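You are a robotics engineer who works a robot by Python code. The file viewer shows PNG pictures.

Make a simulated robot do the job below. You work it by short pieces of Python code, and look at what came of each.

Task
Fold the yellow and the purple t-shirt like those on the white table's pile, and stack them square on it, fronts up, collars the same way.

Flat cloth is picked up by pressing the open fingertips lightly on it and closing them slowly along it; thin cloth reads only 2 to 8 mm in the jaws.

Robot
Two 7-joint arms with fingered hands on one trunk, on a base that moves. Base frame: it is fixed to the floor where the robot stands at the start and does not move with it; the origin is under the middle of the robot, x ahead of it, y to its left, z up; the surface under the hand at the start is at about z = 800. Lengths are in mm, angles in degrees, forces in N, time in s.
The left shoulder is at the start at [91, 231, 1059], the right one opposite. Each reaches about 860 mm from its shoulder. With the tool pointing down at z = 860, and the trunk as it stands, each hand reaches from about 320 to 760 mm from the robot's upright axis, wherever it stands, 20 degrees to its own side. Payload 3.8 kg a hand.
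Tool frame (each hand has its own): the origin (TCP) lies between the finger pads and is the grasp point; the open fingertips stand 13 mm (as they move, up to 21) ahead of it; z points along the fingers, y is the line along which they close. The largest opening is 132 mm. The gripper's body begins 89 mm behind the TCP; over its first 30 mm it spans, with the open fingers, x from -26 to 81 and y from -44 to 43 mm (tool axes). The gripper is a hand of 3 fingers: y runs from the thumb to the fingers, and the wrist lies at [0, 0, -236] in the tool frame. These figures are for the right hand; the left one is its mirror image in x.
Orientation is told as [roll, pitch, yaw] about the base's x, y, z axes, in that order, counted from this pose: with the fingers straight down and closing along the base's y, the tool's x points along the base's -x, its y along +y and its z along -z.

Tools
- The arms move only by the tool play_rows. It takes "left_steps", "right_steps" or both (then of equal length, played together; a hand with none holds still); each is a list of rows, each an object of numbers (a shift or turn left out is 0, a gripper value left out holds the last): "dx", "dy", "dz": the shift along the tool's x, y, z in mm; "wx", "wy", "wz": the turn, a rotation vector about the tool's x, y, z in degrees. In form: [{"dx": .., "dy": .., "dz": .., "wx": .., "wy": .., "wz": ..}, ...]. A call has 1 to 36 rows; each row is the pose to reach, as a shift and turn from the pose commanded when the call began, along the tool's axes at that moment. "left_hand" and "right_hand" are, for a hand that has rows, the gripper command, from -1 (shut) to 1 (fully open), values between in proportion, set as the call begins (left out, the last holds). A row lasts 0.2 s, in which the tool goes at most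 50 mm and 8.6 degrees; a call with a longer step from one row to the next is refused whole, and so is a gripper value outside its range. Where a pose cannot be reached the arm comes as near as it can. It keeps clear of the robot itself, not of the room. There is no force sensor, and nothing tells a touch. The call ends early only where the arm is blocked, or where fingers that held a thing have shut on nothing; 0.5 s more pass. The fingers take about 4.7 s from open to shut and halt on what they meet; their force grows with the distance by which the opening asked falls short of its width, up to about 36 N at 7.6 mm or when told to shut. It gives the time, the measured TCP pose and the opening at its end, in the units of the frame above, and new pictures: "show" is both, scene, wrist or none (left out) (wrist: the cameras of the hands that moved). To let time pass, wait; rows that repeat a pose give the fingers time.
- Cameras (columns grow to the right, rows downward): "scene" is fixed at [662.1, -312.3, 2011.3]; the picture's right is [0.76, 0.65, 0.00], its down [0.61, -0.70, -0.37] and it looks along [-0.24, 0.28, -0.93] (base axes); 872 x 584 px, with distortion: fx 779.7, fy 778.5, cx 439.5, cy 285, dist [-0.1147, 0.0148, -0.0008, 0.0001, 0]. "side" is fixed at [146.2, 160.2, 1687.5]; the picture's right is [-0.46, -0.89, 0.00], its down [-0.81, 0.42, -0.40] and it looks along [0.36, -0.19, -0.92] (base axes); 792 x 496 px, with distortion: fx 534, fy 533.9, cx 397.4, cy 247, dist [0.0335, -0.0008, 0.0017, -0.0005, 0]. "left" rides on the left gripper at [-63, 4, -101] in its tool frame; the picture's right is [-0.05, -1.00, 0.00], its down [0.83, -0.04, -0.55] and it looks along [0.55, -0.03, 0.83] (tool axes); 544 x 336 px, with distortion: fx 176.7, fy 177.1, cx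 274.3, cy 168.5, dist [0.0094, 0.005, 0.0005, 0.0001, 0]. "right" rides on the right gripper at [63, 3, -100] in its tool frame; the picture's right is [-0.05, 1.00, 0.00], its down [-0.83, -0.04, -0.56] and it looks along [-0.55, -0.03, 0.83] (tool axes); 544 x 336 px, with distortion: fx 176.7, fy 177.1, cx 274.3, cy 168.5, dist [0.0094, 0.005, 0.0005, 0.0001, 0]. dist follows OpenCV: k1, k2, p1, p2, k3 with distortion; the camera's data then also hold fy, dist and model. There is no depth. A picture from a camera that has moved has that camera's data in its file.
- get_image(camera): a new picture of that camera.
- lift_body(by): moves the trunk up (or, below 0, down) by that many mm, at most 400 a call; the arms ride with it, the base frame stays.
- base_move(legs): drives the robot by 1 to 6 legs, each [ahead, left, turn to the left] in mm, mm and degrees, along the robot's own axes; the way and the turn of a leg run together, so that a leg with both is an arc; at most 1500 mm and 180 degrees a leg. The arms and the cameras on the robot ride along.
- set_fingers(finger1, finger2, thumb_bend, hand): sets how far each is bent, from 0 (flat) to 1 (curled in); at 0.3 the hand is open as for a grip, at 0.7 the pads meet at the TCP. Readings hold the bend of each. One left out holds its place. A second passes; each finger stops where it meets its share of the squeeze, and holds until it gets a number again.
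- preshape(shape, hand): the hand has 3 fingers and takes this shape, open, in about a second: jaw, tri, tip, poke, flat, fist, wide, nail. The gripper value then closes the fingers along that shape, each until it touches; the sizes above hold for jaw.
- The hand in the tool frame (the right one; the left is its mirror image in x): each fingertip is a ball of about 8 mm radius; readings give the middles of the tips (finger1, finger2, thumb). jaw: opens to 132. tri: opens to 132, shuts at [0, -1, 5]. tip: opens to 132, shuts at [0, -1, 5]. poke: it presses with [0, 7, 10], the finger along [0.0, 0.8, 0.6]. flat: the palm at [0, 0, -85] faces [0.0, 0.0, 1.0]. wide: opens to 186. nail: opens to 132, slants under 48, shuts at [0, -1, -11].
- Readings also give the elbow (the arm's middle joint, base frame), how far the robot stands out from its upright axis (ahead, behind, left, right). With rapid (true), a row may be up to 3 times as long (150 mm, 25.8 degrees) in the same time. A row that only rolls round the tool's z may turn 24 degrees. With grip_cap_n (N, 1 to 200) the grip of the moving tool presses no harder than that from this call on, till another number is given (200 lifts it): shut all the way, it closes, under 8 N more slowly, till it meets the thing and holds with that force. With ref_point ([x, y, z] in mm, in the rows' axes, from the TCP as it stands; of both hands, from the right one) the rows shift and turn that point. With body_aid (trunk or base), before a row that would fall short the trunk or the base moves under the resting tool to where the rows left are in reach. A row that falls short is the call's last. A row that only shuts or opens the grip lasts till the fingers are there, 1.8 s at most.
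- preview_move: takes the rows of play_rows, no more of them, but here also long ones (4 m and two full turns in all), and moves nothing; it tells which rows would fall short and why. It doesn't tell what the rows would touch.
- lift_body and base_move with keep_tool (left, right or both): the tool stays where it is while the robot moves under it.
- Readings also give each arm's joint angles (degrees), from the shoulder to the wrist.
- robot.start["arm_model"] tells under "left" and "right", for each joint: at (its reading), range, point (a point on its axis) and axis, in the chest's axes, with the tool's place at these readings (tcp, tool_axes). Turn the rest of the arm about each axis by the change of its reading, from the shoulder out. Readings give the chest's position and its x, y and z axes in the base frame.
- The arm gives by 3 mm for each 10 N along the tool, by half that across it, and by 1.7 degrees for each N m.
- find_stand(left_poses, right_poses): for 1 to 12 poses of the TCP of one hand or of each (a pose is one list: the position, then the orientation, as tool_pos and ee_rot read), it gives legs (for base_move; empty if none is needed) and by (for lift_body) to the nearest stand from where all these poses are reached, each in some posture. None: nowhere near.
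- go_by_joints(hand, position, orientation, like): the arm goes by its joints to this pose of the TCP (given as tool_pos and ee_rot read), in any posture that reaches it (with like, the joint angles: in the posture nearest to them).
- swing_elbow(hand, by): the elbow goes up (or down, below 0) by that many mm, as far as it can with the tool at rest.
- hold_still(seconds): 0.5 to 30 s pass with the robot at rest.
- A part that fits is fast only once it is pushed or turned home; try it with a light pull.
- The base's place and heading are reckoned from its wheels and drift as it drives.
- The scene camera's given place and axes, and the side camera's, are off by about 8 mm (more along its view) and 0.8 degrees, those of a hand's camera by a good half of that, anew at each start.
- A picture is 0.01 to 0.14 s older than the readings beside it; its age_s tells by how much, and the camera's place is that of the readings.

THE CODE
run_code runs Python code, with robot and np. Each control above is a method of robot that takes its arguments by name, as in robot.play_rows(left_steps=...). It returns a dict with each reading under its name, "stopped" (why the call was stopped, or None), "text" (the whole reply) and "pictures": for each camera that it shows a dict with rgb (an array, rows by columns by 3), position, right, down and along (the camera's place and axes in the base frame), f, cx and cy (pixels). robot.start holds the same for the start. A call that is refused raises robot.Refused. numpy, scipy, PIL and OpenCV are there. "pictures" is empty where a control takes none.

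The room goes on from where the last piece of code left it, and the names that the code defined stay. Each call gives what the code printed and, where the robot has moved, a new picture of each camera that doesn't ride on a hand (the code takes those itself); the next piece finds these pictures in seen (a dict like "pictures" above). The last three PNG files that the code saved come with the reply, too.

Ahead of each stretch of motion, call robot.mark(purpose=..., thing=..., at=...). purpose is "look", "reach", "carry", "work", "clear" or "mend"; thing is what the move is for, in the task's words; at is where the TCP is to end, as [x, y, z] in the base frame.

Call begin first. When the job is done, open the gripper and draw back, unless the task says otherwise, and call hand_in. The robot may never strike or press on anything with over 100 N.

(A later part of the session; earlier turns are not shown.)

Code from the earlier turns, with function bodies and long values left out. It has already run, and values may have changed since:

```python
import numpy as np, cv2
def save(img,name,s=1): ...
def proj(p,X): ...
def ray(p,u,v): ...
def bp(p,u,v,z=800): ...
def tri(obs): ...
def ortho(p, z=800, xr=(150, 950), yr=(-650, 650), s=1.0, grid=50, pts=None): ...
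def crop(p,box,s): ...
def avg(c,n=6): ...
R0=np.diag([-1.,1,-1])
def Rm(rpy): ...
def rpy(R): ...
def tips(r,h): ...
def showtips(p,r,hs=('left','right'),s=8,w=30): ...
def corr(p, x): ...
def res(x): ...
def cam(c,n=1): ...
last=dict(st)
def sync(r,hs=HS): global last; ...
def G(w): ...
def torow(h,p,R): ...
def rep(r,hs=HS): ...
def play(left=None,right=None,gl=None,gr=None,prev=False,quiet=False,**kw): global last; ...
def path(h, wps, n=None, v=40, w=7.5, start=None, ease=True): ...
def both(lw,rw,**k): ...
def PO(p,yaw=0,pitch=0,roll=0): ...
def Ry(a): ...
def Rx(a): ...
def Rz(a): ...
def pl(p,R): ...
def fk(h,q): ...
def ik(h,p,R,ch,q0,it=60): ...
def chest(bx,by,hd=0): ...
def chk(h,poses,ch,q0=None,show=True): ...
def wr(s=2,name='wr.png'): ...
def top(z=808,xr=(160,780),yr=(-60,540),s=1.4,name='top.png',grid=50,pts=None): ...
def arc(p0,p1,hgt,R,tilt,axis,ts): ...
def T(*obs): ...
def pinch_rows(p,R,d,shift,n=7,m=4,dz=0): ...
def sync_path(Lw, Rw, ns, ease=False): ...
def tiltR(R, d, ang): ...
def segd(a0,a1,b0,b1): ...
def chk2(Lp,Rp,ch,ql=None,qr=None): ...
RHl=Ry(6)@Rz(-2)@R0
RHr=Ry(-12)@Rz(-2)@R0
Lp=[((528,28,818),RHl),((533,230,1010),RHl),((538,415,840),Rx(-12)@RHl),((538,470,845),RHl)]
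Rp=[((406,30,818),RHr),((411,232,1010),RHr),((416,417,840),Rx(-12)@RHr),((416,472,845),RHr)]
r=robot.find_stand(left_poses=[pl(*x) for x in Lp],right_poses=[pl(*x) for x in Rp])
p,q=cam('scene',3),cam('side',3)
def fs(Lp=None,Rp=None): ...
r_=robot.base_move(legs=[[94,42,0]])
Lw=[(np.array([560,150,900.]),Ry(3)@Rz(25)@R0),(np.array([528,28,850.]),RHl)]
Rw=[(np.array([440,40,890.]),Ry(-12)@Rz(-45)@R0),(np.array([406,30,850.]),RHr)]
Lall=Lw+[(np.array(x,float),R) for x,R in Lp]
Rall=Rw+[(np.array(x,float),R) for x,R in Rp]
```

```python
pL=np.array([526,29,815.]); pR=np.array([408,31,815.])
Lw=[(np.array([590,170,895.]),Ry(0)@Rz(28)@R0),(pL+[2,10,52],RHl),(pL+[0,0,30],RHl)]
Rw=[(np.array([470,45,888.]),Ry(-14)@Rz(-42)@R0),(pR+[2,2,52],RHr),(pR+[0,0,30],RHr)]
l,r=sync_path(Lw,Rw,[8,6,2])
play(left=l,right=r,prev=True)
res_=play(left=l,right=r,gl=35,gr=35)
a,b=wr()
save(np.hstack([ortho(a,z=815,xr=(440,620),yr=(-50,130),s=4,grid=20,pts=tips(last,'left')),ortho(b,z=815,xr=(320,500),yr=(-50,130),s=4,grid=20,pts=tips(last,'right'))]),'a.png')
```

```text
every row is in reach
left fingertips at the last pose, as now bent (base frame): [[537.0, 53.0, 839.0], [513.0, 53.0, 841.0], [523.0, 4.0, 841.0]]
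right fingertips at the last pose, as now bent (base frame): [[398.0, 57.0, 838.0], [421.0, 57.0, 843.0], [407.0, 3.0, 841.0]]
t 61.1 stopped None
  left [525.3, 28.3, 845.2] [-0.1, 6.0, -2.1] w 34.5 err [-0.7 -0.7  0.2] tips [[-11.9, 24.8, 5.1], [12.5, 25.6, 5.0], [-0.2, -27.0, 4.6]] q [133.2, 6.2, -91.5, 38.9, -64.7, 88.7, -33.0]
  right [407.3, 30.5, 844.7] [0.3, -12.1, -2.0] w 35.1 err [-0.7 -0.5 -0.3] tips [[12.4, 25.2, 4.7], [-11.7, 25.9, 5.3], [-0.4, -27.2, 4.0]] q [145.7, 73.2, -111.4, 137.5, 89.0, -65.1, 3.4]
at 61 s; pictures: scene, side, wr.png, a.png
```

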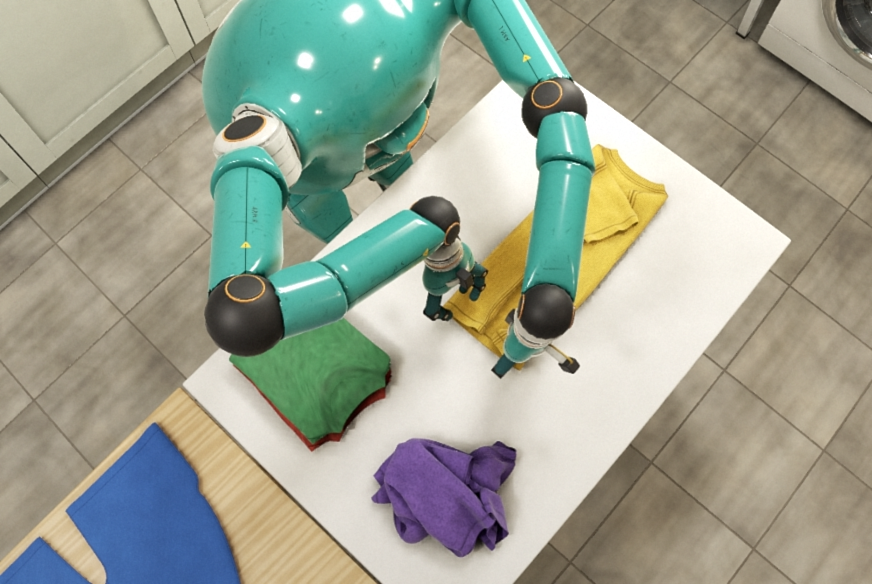

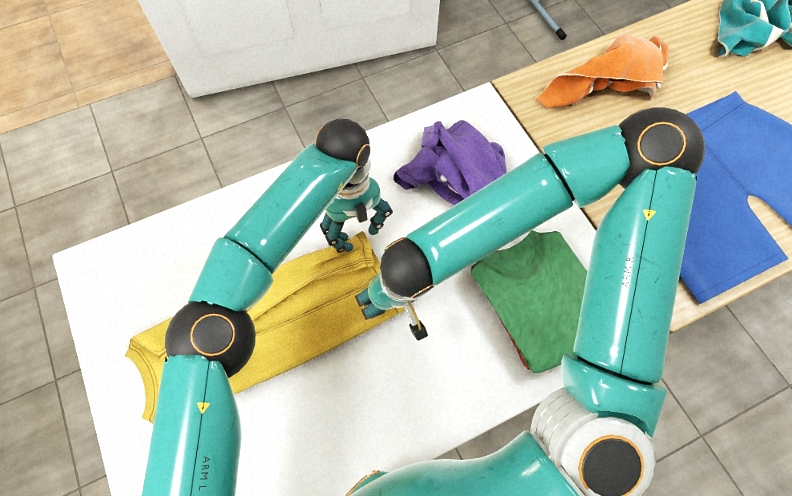

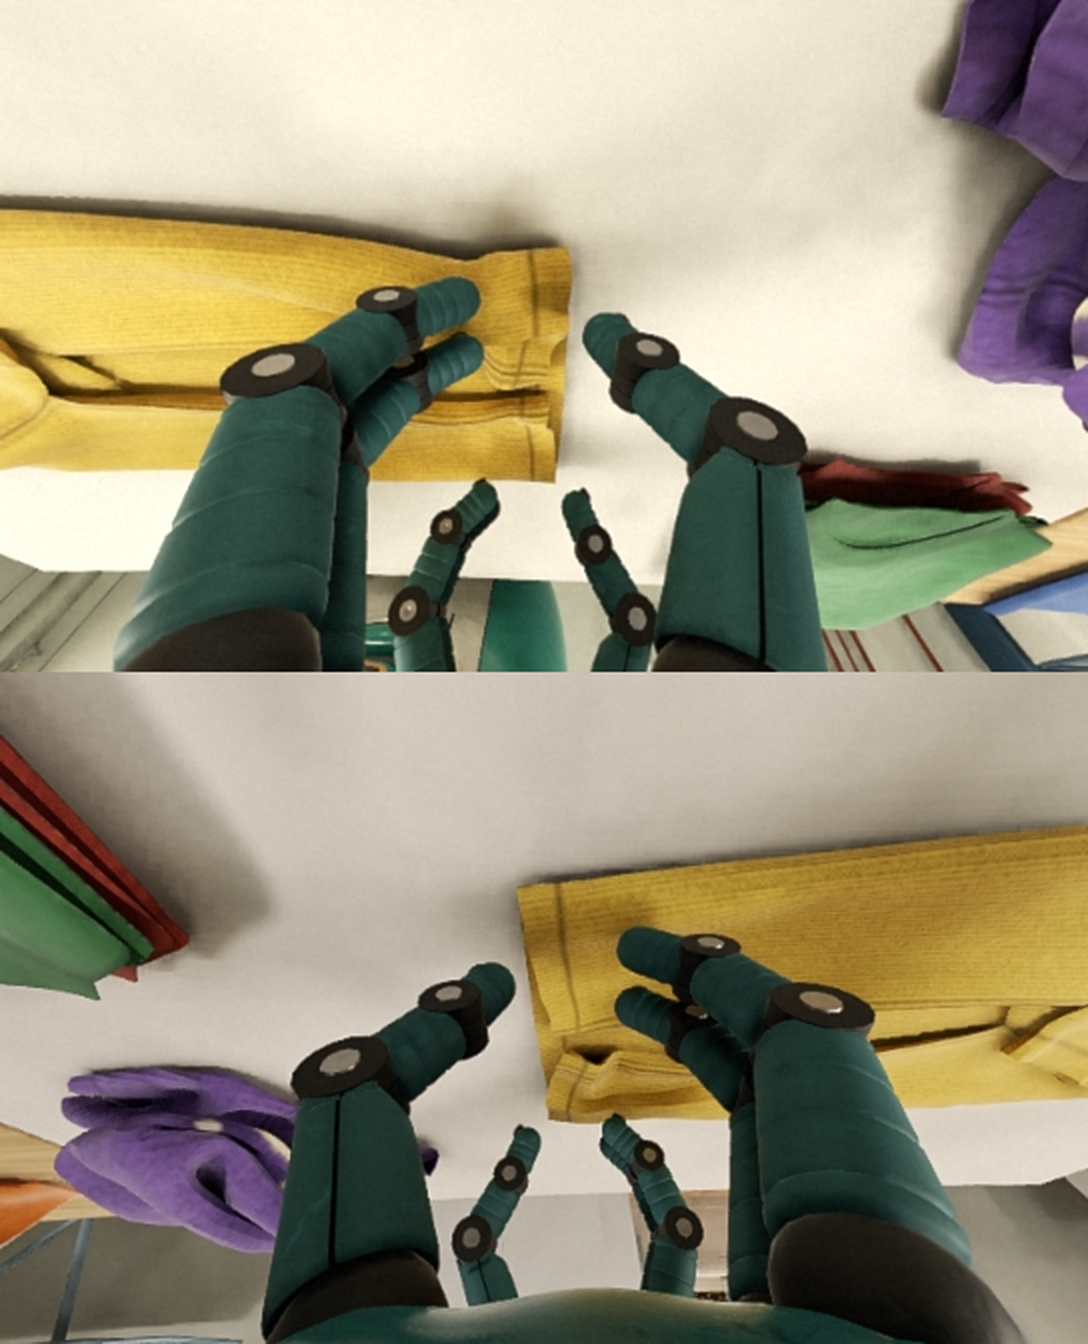

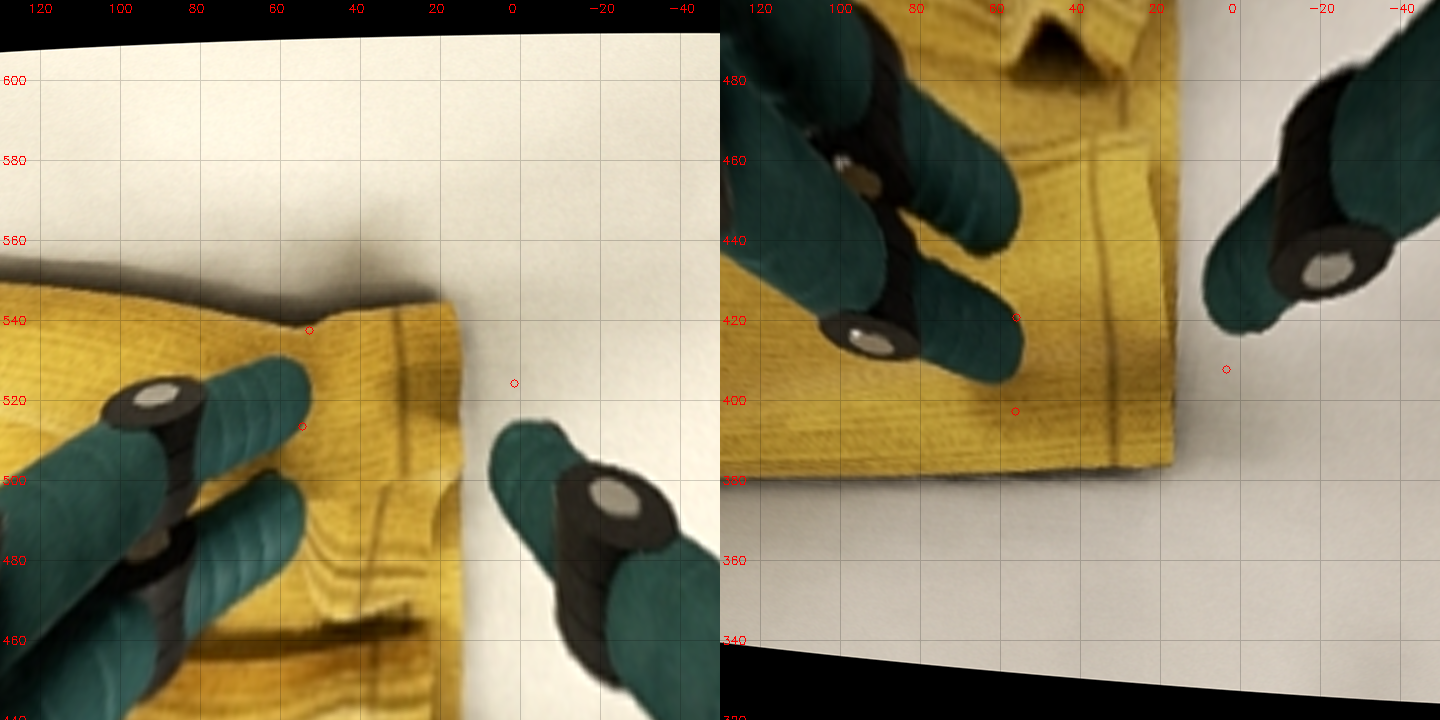

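```python
RHl2=Rx(4)@RHl; RHr2=Rx(5)@Ry(-10)@Rz(-2)@R0
pL=np.array([523,33,816.5]); pR=np.array([408,35,816.5])
l,r=both([(pL,RHl2)],[(pR,RHr2)],v=10)
res_=play(left=l,right=r)
robot.mark(purpose='work',thing='yellow t-shirt, fold hem up to the shoulders',at=[414,410,845])
res_=play(left=pinch_rows(pL,RHl2,(0,1,0),14,n=8),right=pinch_rows(pR,RHr2,(0,1,0),14,n=8),gl=0,gr=0)
a,b=wr()
```

```text
t 62.3 stopped None
  left [522.0, 32.8, 817.8] [3.9, 6.2, -1.5] w 34.8 err [-1.  -0.2  1.3] tips [[-11.9, 24.8, 5.1], [12.5, 25.6, 5.0], [-0.2, -27.0, 4.6]] q [131.4, 2.4, -93.7, 34.8, -66.2, 90.1, -33.7]
  right [408.0, 34.0, 818.3] [5.2, -9.9, -2.9] w 35.1 err [ 0.  -1.   1.8] tips [[12.4, 25.2, 4.7], [-11.7, 25.9, 5.3], [-0.4, -26.1, 4.0]] q [141.6, 74.8, -113.4, 136.7, 86.2, -58.4, 1.8]
t 64.3 stopped None
  left [522.8, 47.9, 819.3] [4.0, 6.1, -1.5] w 0.0 err [-0.2  0.9  2.8] tips [[-11.3, 6.3, 7.0], [12.2, 10.4, 6.2], [0.0, -10.3, 5.4]] q [131.5, 6.9, -93.8, 41.9, -66.4, 88.8, -31.4]
  right [407.8, 49.6, 818.6] [5.6, -9.8, -2.9] w 0.0 err [-0.2  0.6  2.1] tips [[12.6, 10.8, 5.0], [-11.5, 8.5, 6.7], [0.9, -10.4, 4.6]] q [141.3, 72.1, -112.2, 136.0, 86.4, -58.2, 4.0]
at 65 s; pictures: scene, side, wr.png
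```

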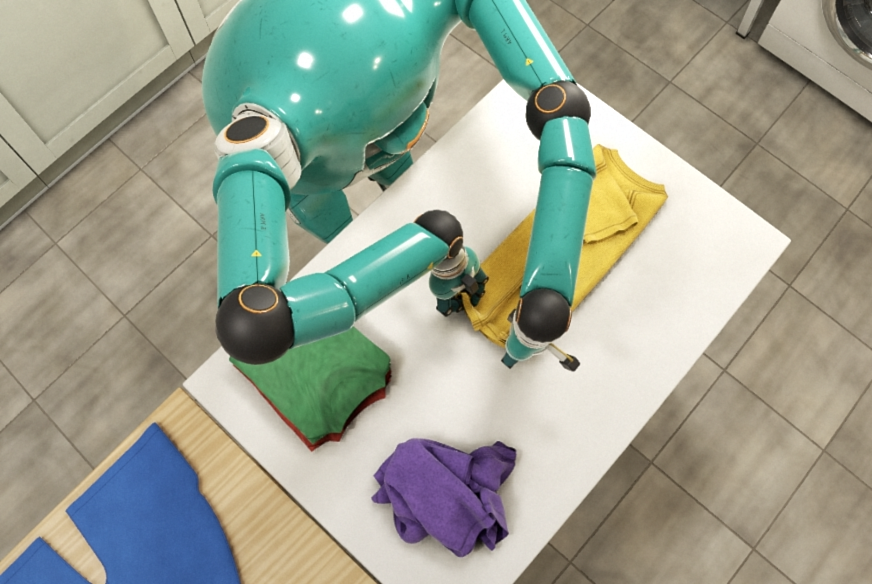

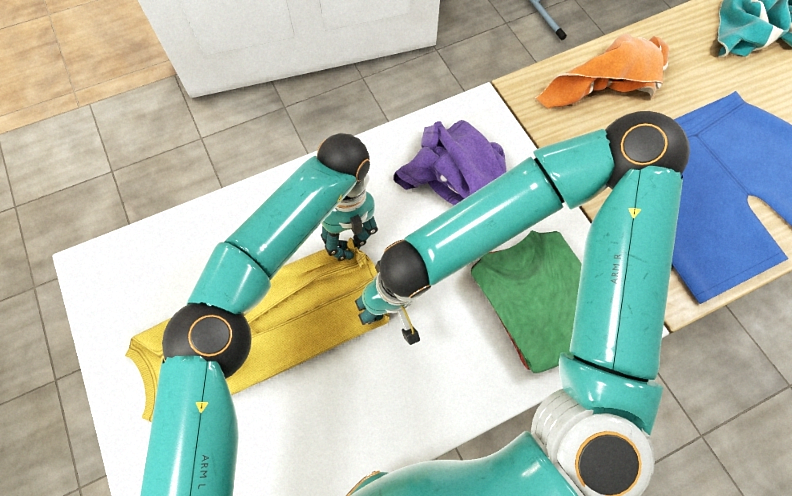

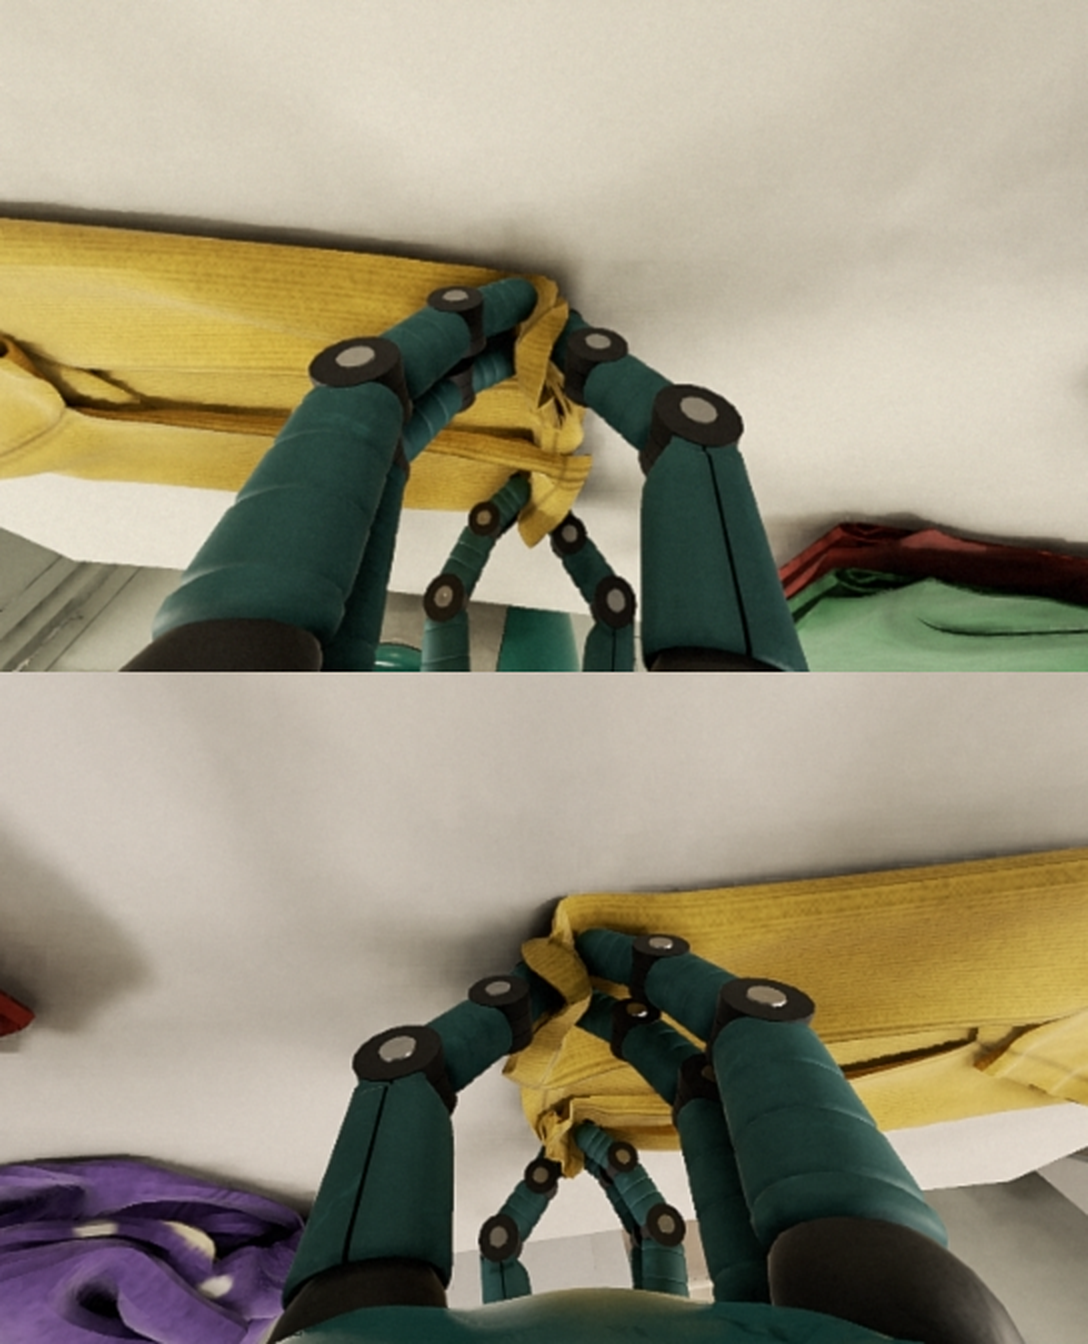

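```python
Lw=[(np.array([525,125,922.]),RHl),(np.array([529,226,1003.]),RHl)]
Rw=[(np.array([409,127,922.]),RHr),(np.array([412,229,1003.]),RHr)]
l,r=sync_path(Lw,Rw,[6,6])
res_=play(left=l,right=r)
a,b=wr(); p,q=top()
```

```text
t 69.9 stopped None
  left [528.0, 226.2, 1003.8] [-0.1, 6.1, -2.3] w 0.0 err [-1.   0.2  0.8] tips [[-12.2, 5.2, 5.6], [12.0, 5.7, 3.2], [-0.8, -6.4, 4.1]] q [142.8, 44.5, -88.4, 72.6, -59.1, 98.8, -33.1]
  right [411.5, 228.6, 1003.1] [0.6, -12.1, -2.1] w 0.0 err [-0.5 -0.4  0.1] tips [[12.3, 9.4, 4.3], [-11.9, 7.6, 5.9], [0.4, -7.6, 5.5]] q [152.8, 42.3, -85.2, 104.8, 112.6, -85.1, 5.6]
at 70 s; pictures: scene, side, wr.png, top.png
```

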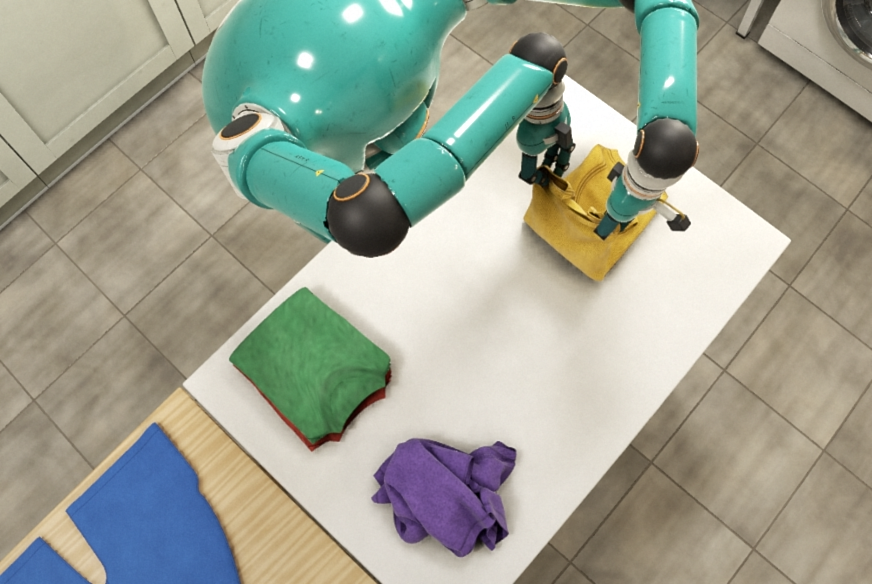

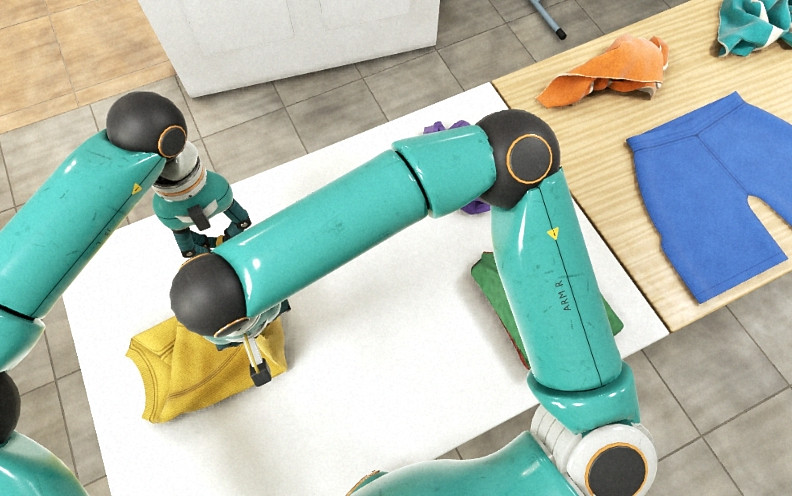

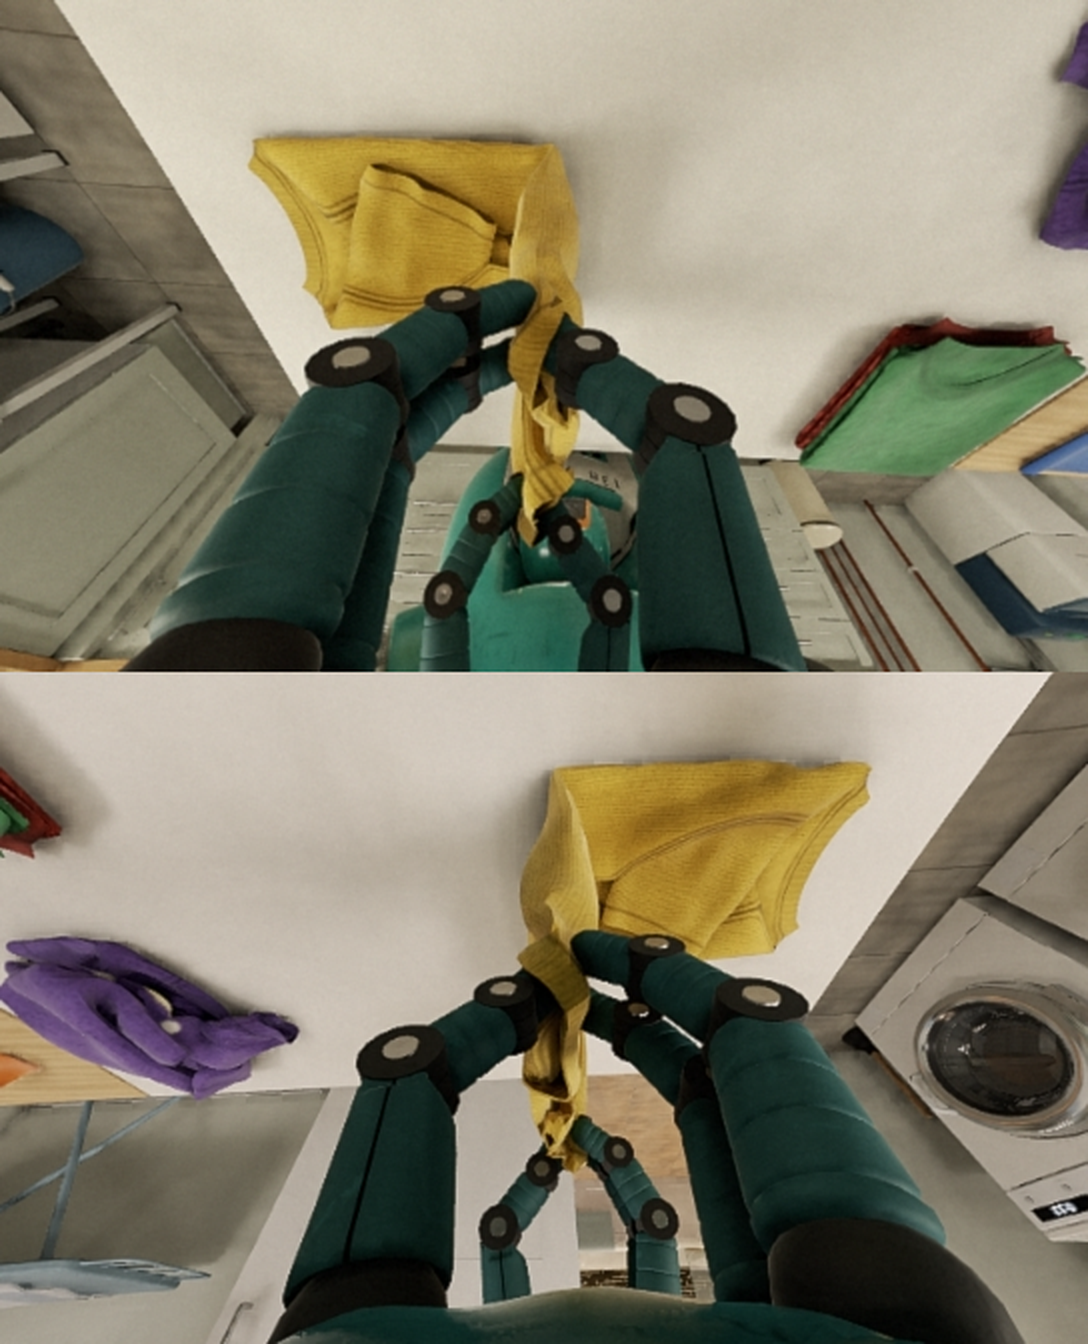

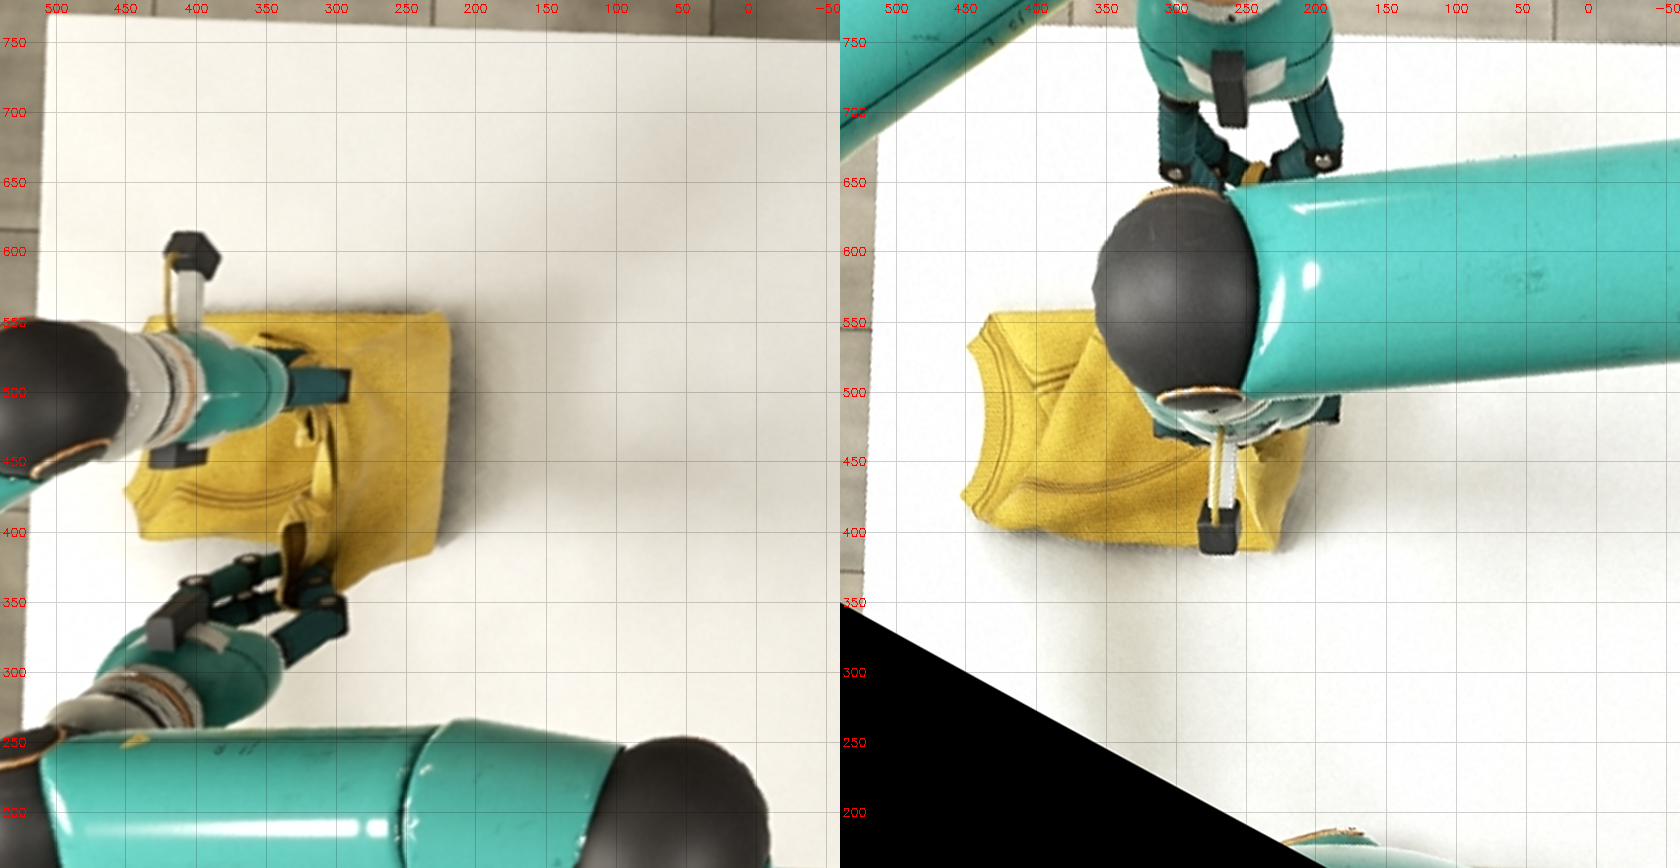

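```python
Lw=[(np.array([531,300,945.]),Rx(-8)@RHl),(np.array([533,370,880.]),Rx(-18)@RHl)]
Rw=[(np.array([414,298,945.]),Rx(-8)@RHr),(np.array([417,366,880.]),Rx(-18)@RHr)]
l,r=sync_path(Lw,Rw,[5,5])
_=play(left=l+[(np.array([534,405,848.]),Rx(-25)@RHl)],right=r+[(np.array([419,400,848.]),Rx(-25)@RHr)],prev=True)
res_=play(left=l,right=r)
a,b=wr(); p,q=top()
```

```text
every row is in reach
left fingertips at the last pose, as now bent (base frame): [[544.0, 407.0, 840.0], [521.0, 410.0, 843.0], [532.0, 398.0, 847.0]]
right fingertips at the last pose, as now bent (base frame): [[408.0, 405.0, 838.0], [431.0, 404.0, 842.0], [419.0, 390.0, 847.0]]
t 72.7 stopped None
  left [532.5, 370.0, 880.4] [-18.1, 5.1, -3.8] w 0.0 err [-0.5 -0.   0.4] tips [[-12.2, 5.2, 5.6], [12.0, 5.7, 3.2], [-0.8, -6.4, 4.1]] q [121.7, 74.1, -86.3, 92.8, -59.9, 77.9, -50.9]
  right [416.8, 364.9, 880.3] [-18.0, -12.2, 1.8] w 0.0 err [-0.2 -1.1  0.3] tips [[11.2, 6.9, 4.1], [-11.5, 6.4, 5.3], [-0.1, -8.7, 4.0]] q [147.7, 0.2, -94.5, 63.2, 108.4, -93.7, -1.0]
at 75 s; pictures: scene, side, wr.png, top.png
```

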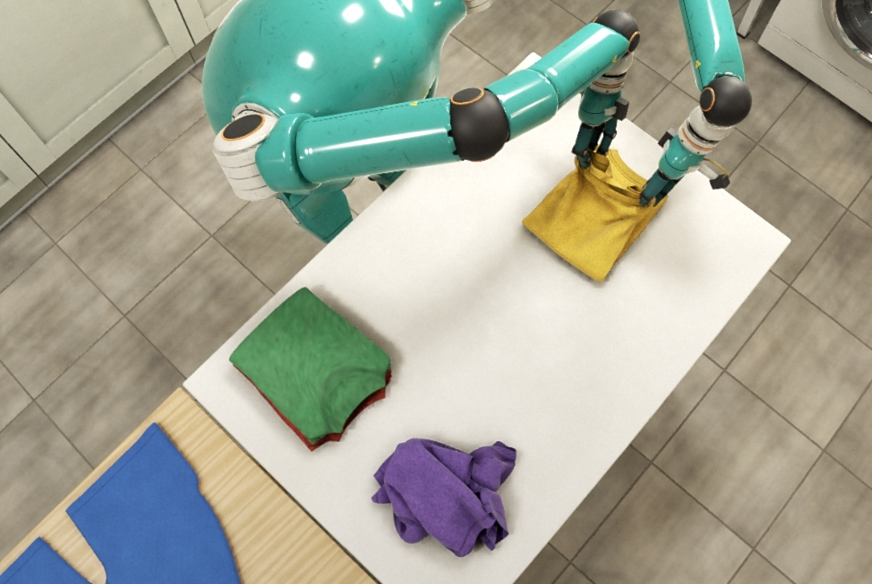

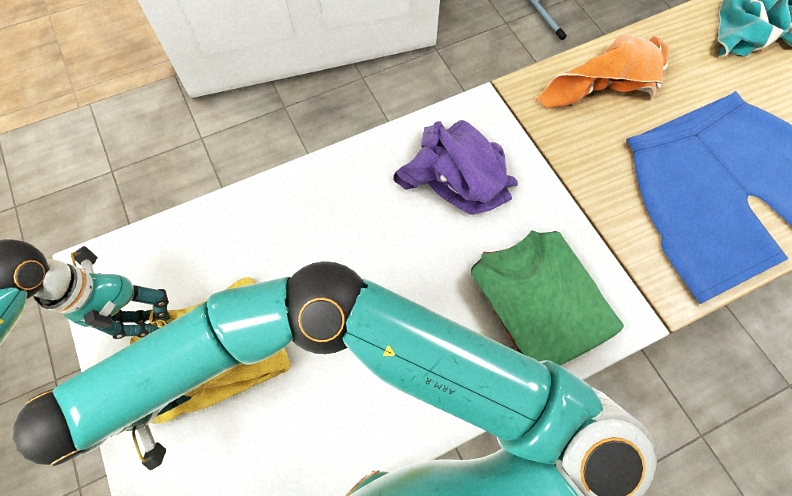

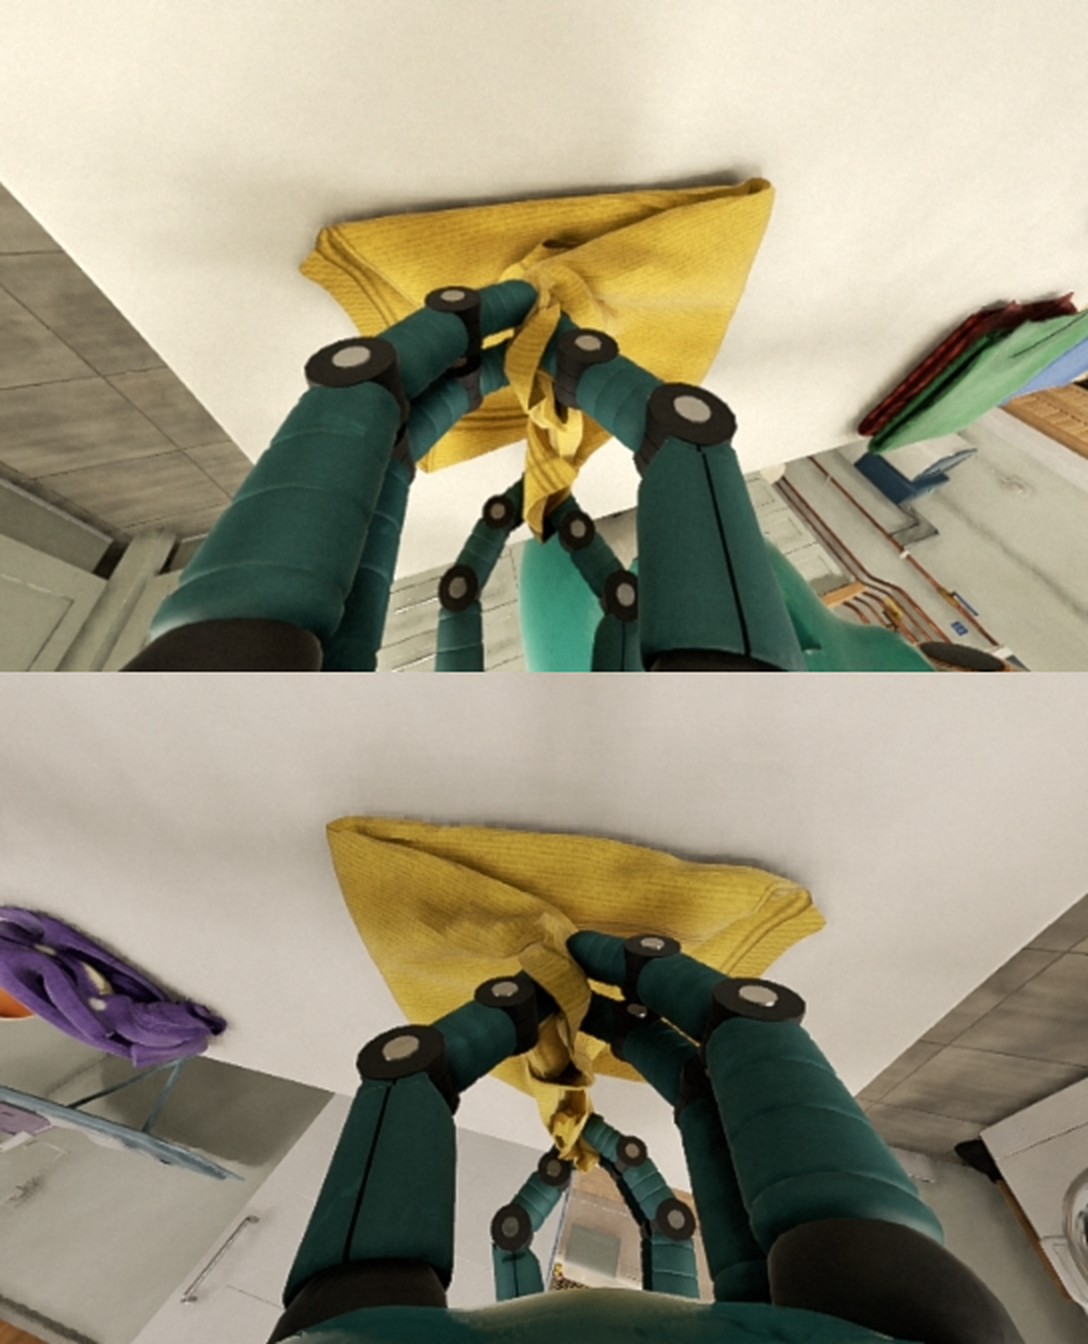

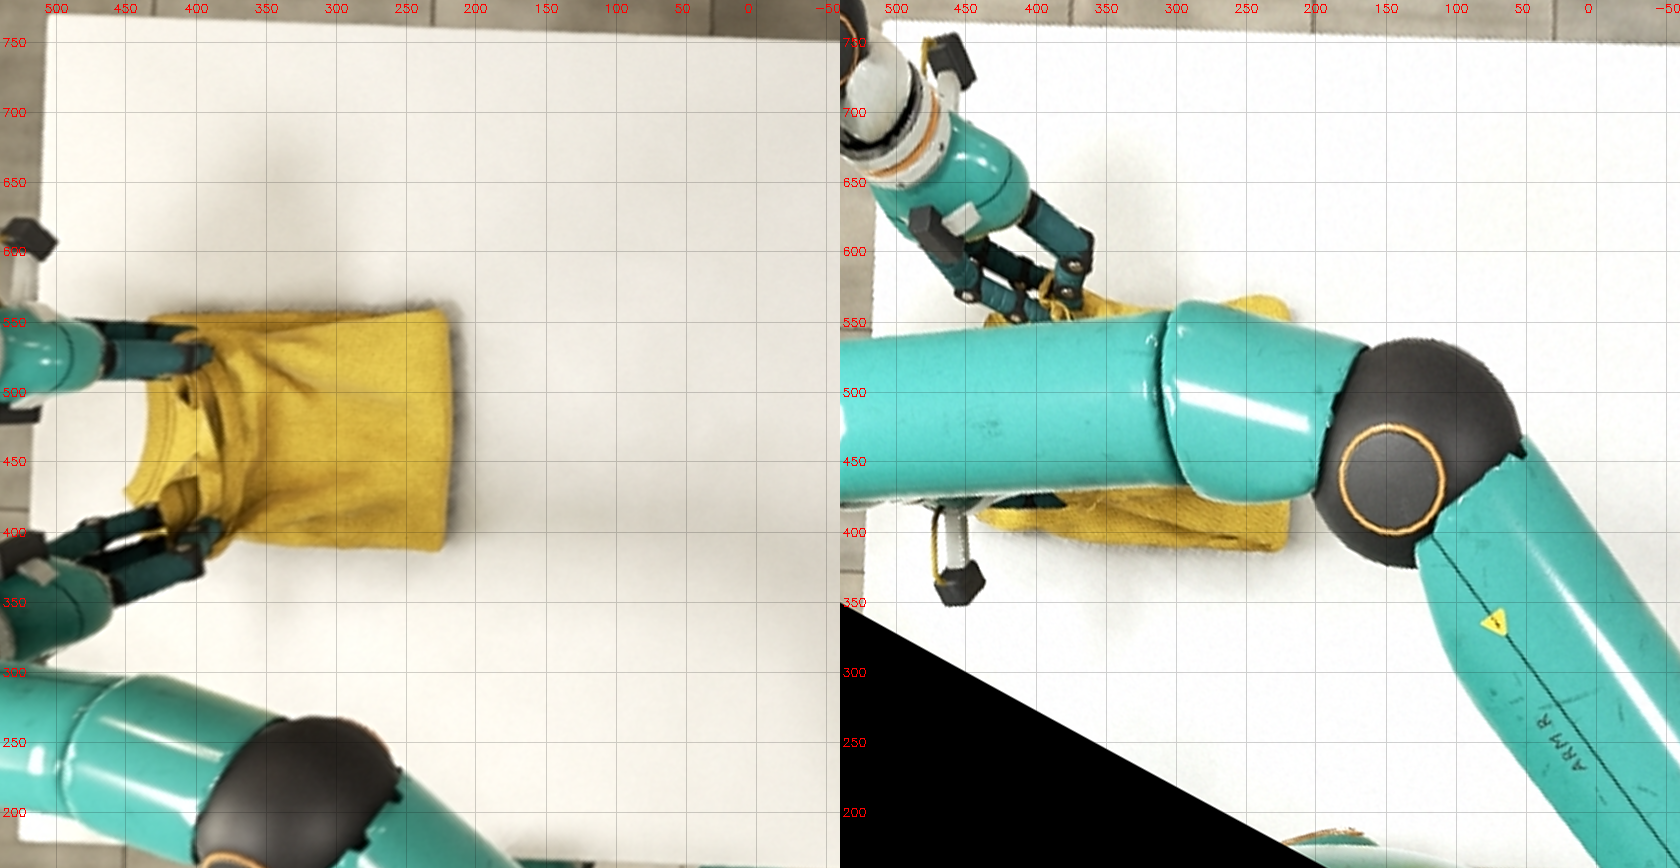

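```python
RLe=Rx(-25)@RHl; RRe=Rx(-25)@RHr
l,r=both([(np.array([537,408,845.]),RLe)],[(np.array([415,403,845.]),RRe)],v=12,w=4)
res_=play(left=l,right=r,quiet=True)
p,q=top(name='t0.png',xr=(330,630),yr=(180,500),s=2.6,z=820,grid=20)
robot.mark(purpose='clear',thing='yellow t-shirt, hem',at=[415,470,870])
l,r=sync_path([(np.array([537,409,846.]),Rx(-5)@RHl)],[(np.array([415,404,846.]),Rx(-5)@RHr)],[6])
res_=play(left=l,right=r,gl=36,gr=36)
a,b=wr(); p,q=top(xr=(330,630),yr=(180,500),s=2.6,z=820,grid=20)
```

```text
t 79.6 stopped None
  left [536.5, 409.0, 846.4] [-5.3, 5.8, -2.5] w 28.1 err [-0.5  0.   0.4] tips [[-12.5, 18.2, 3.6], [11.6, 19.9, 4.2], [0.1, -17.9, 1.9]] q [123.5, 71.8, -92.1, 92.5, -68.7, 81.7, -47.9]
  right [414.5, 403.2, 846.3] [-4.7, -12.2, -0.8] w 33.6 err [-0.5 -0.8  0.3] tips [[12.0, 24.8, 5.6], [-12.5, 24.4, 4.3], [0.1, -25.8, 3.7]] q [145.2, 2.3, -95.0, 68.8, 105.8, -79.0, 4.8]
at 80 s; pictures: scene, side, t0.png, wr.png, top.png
```

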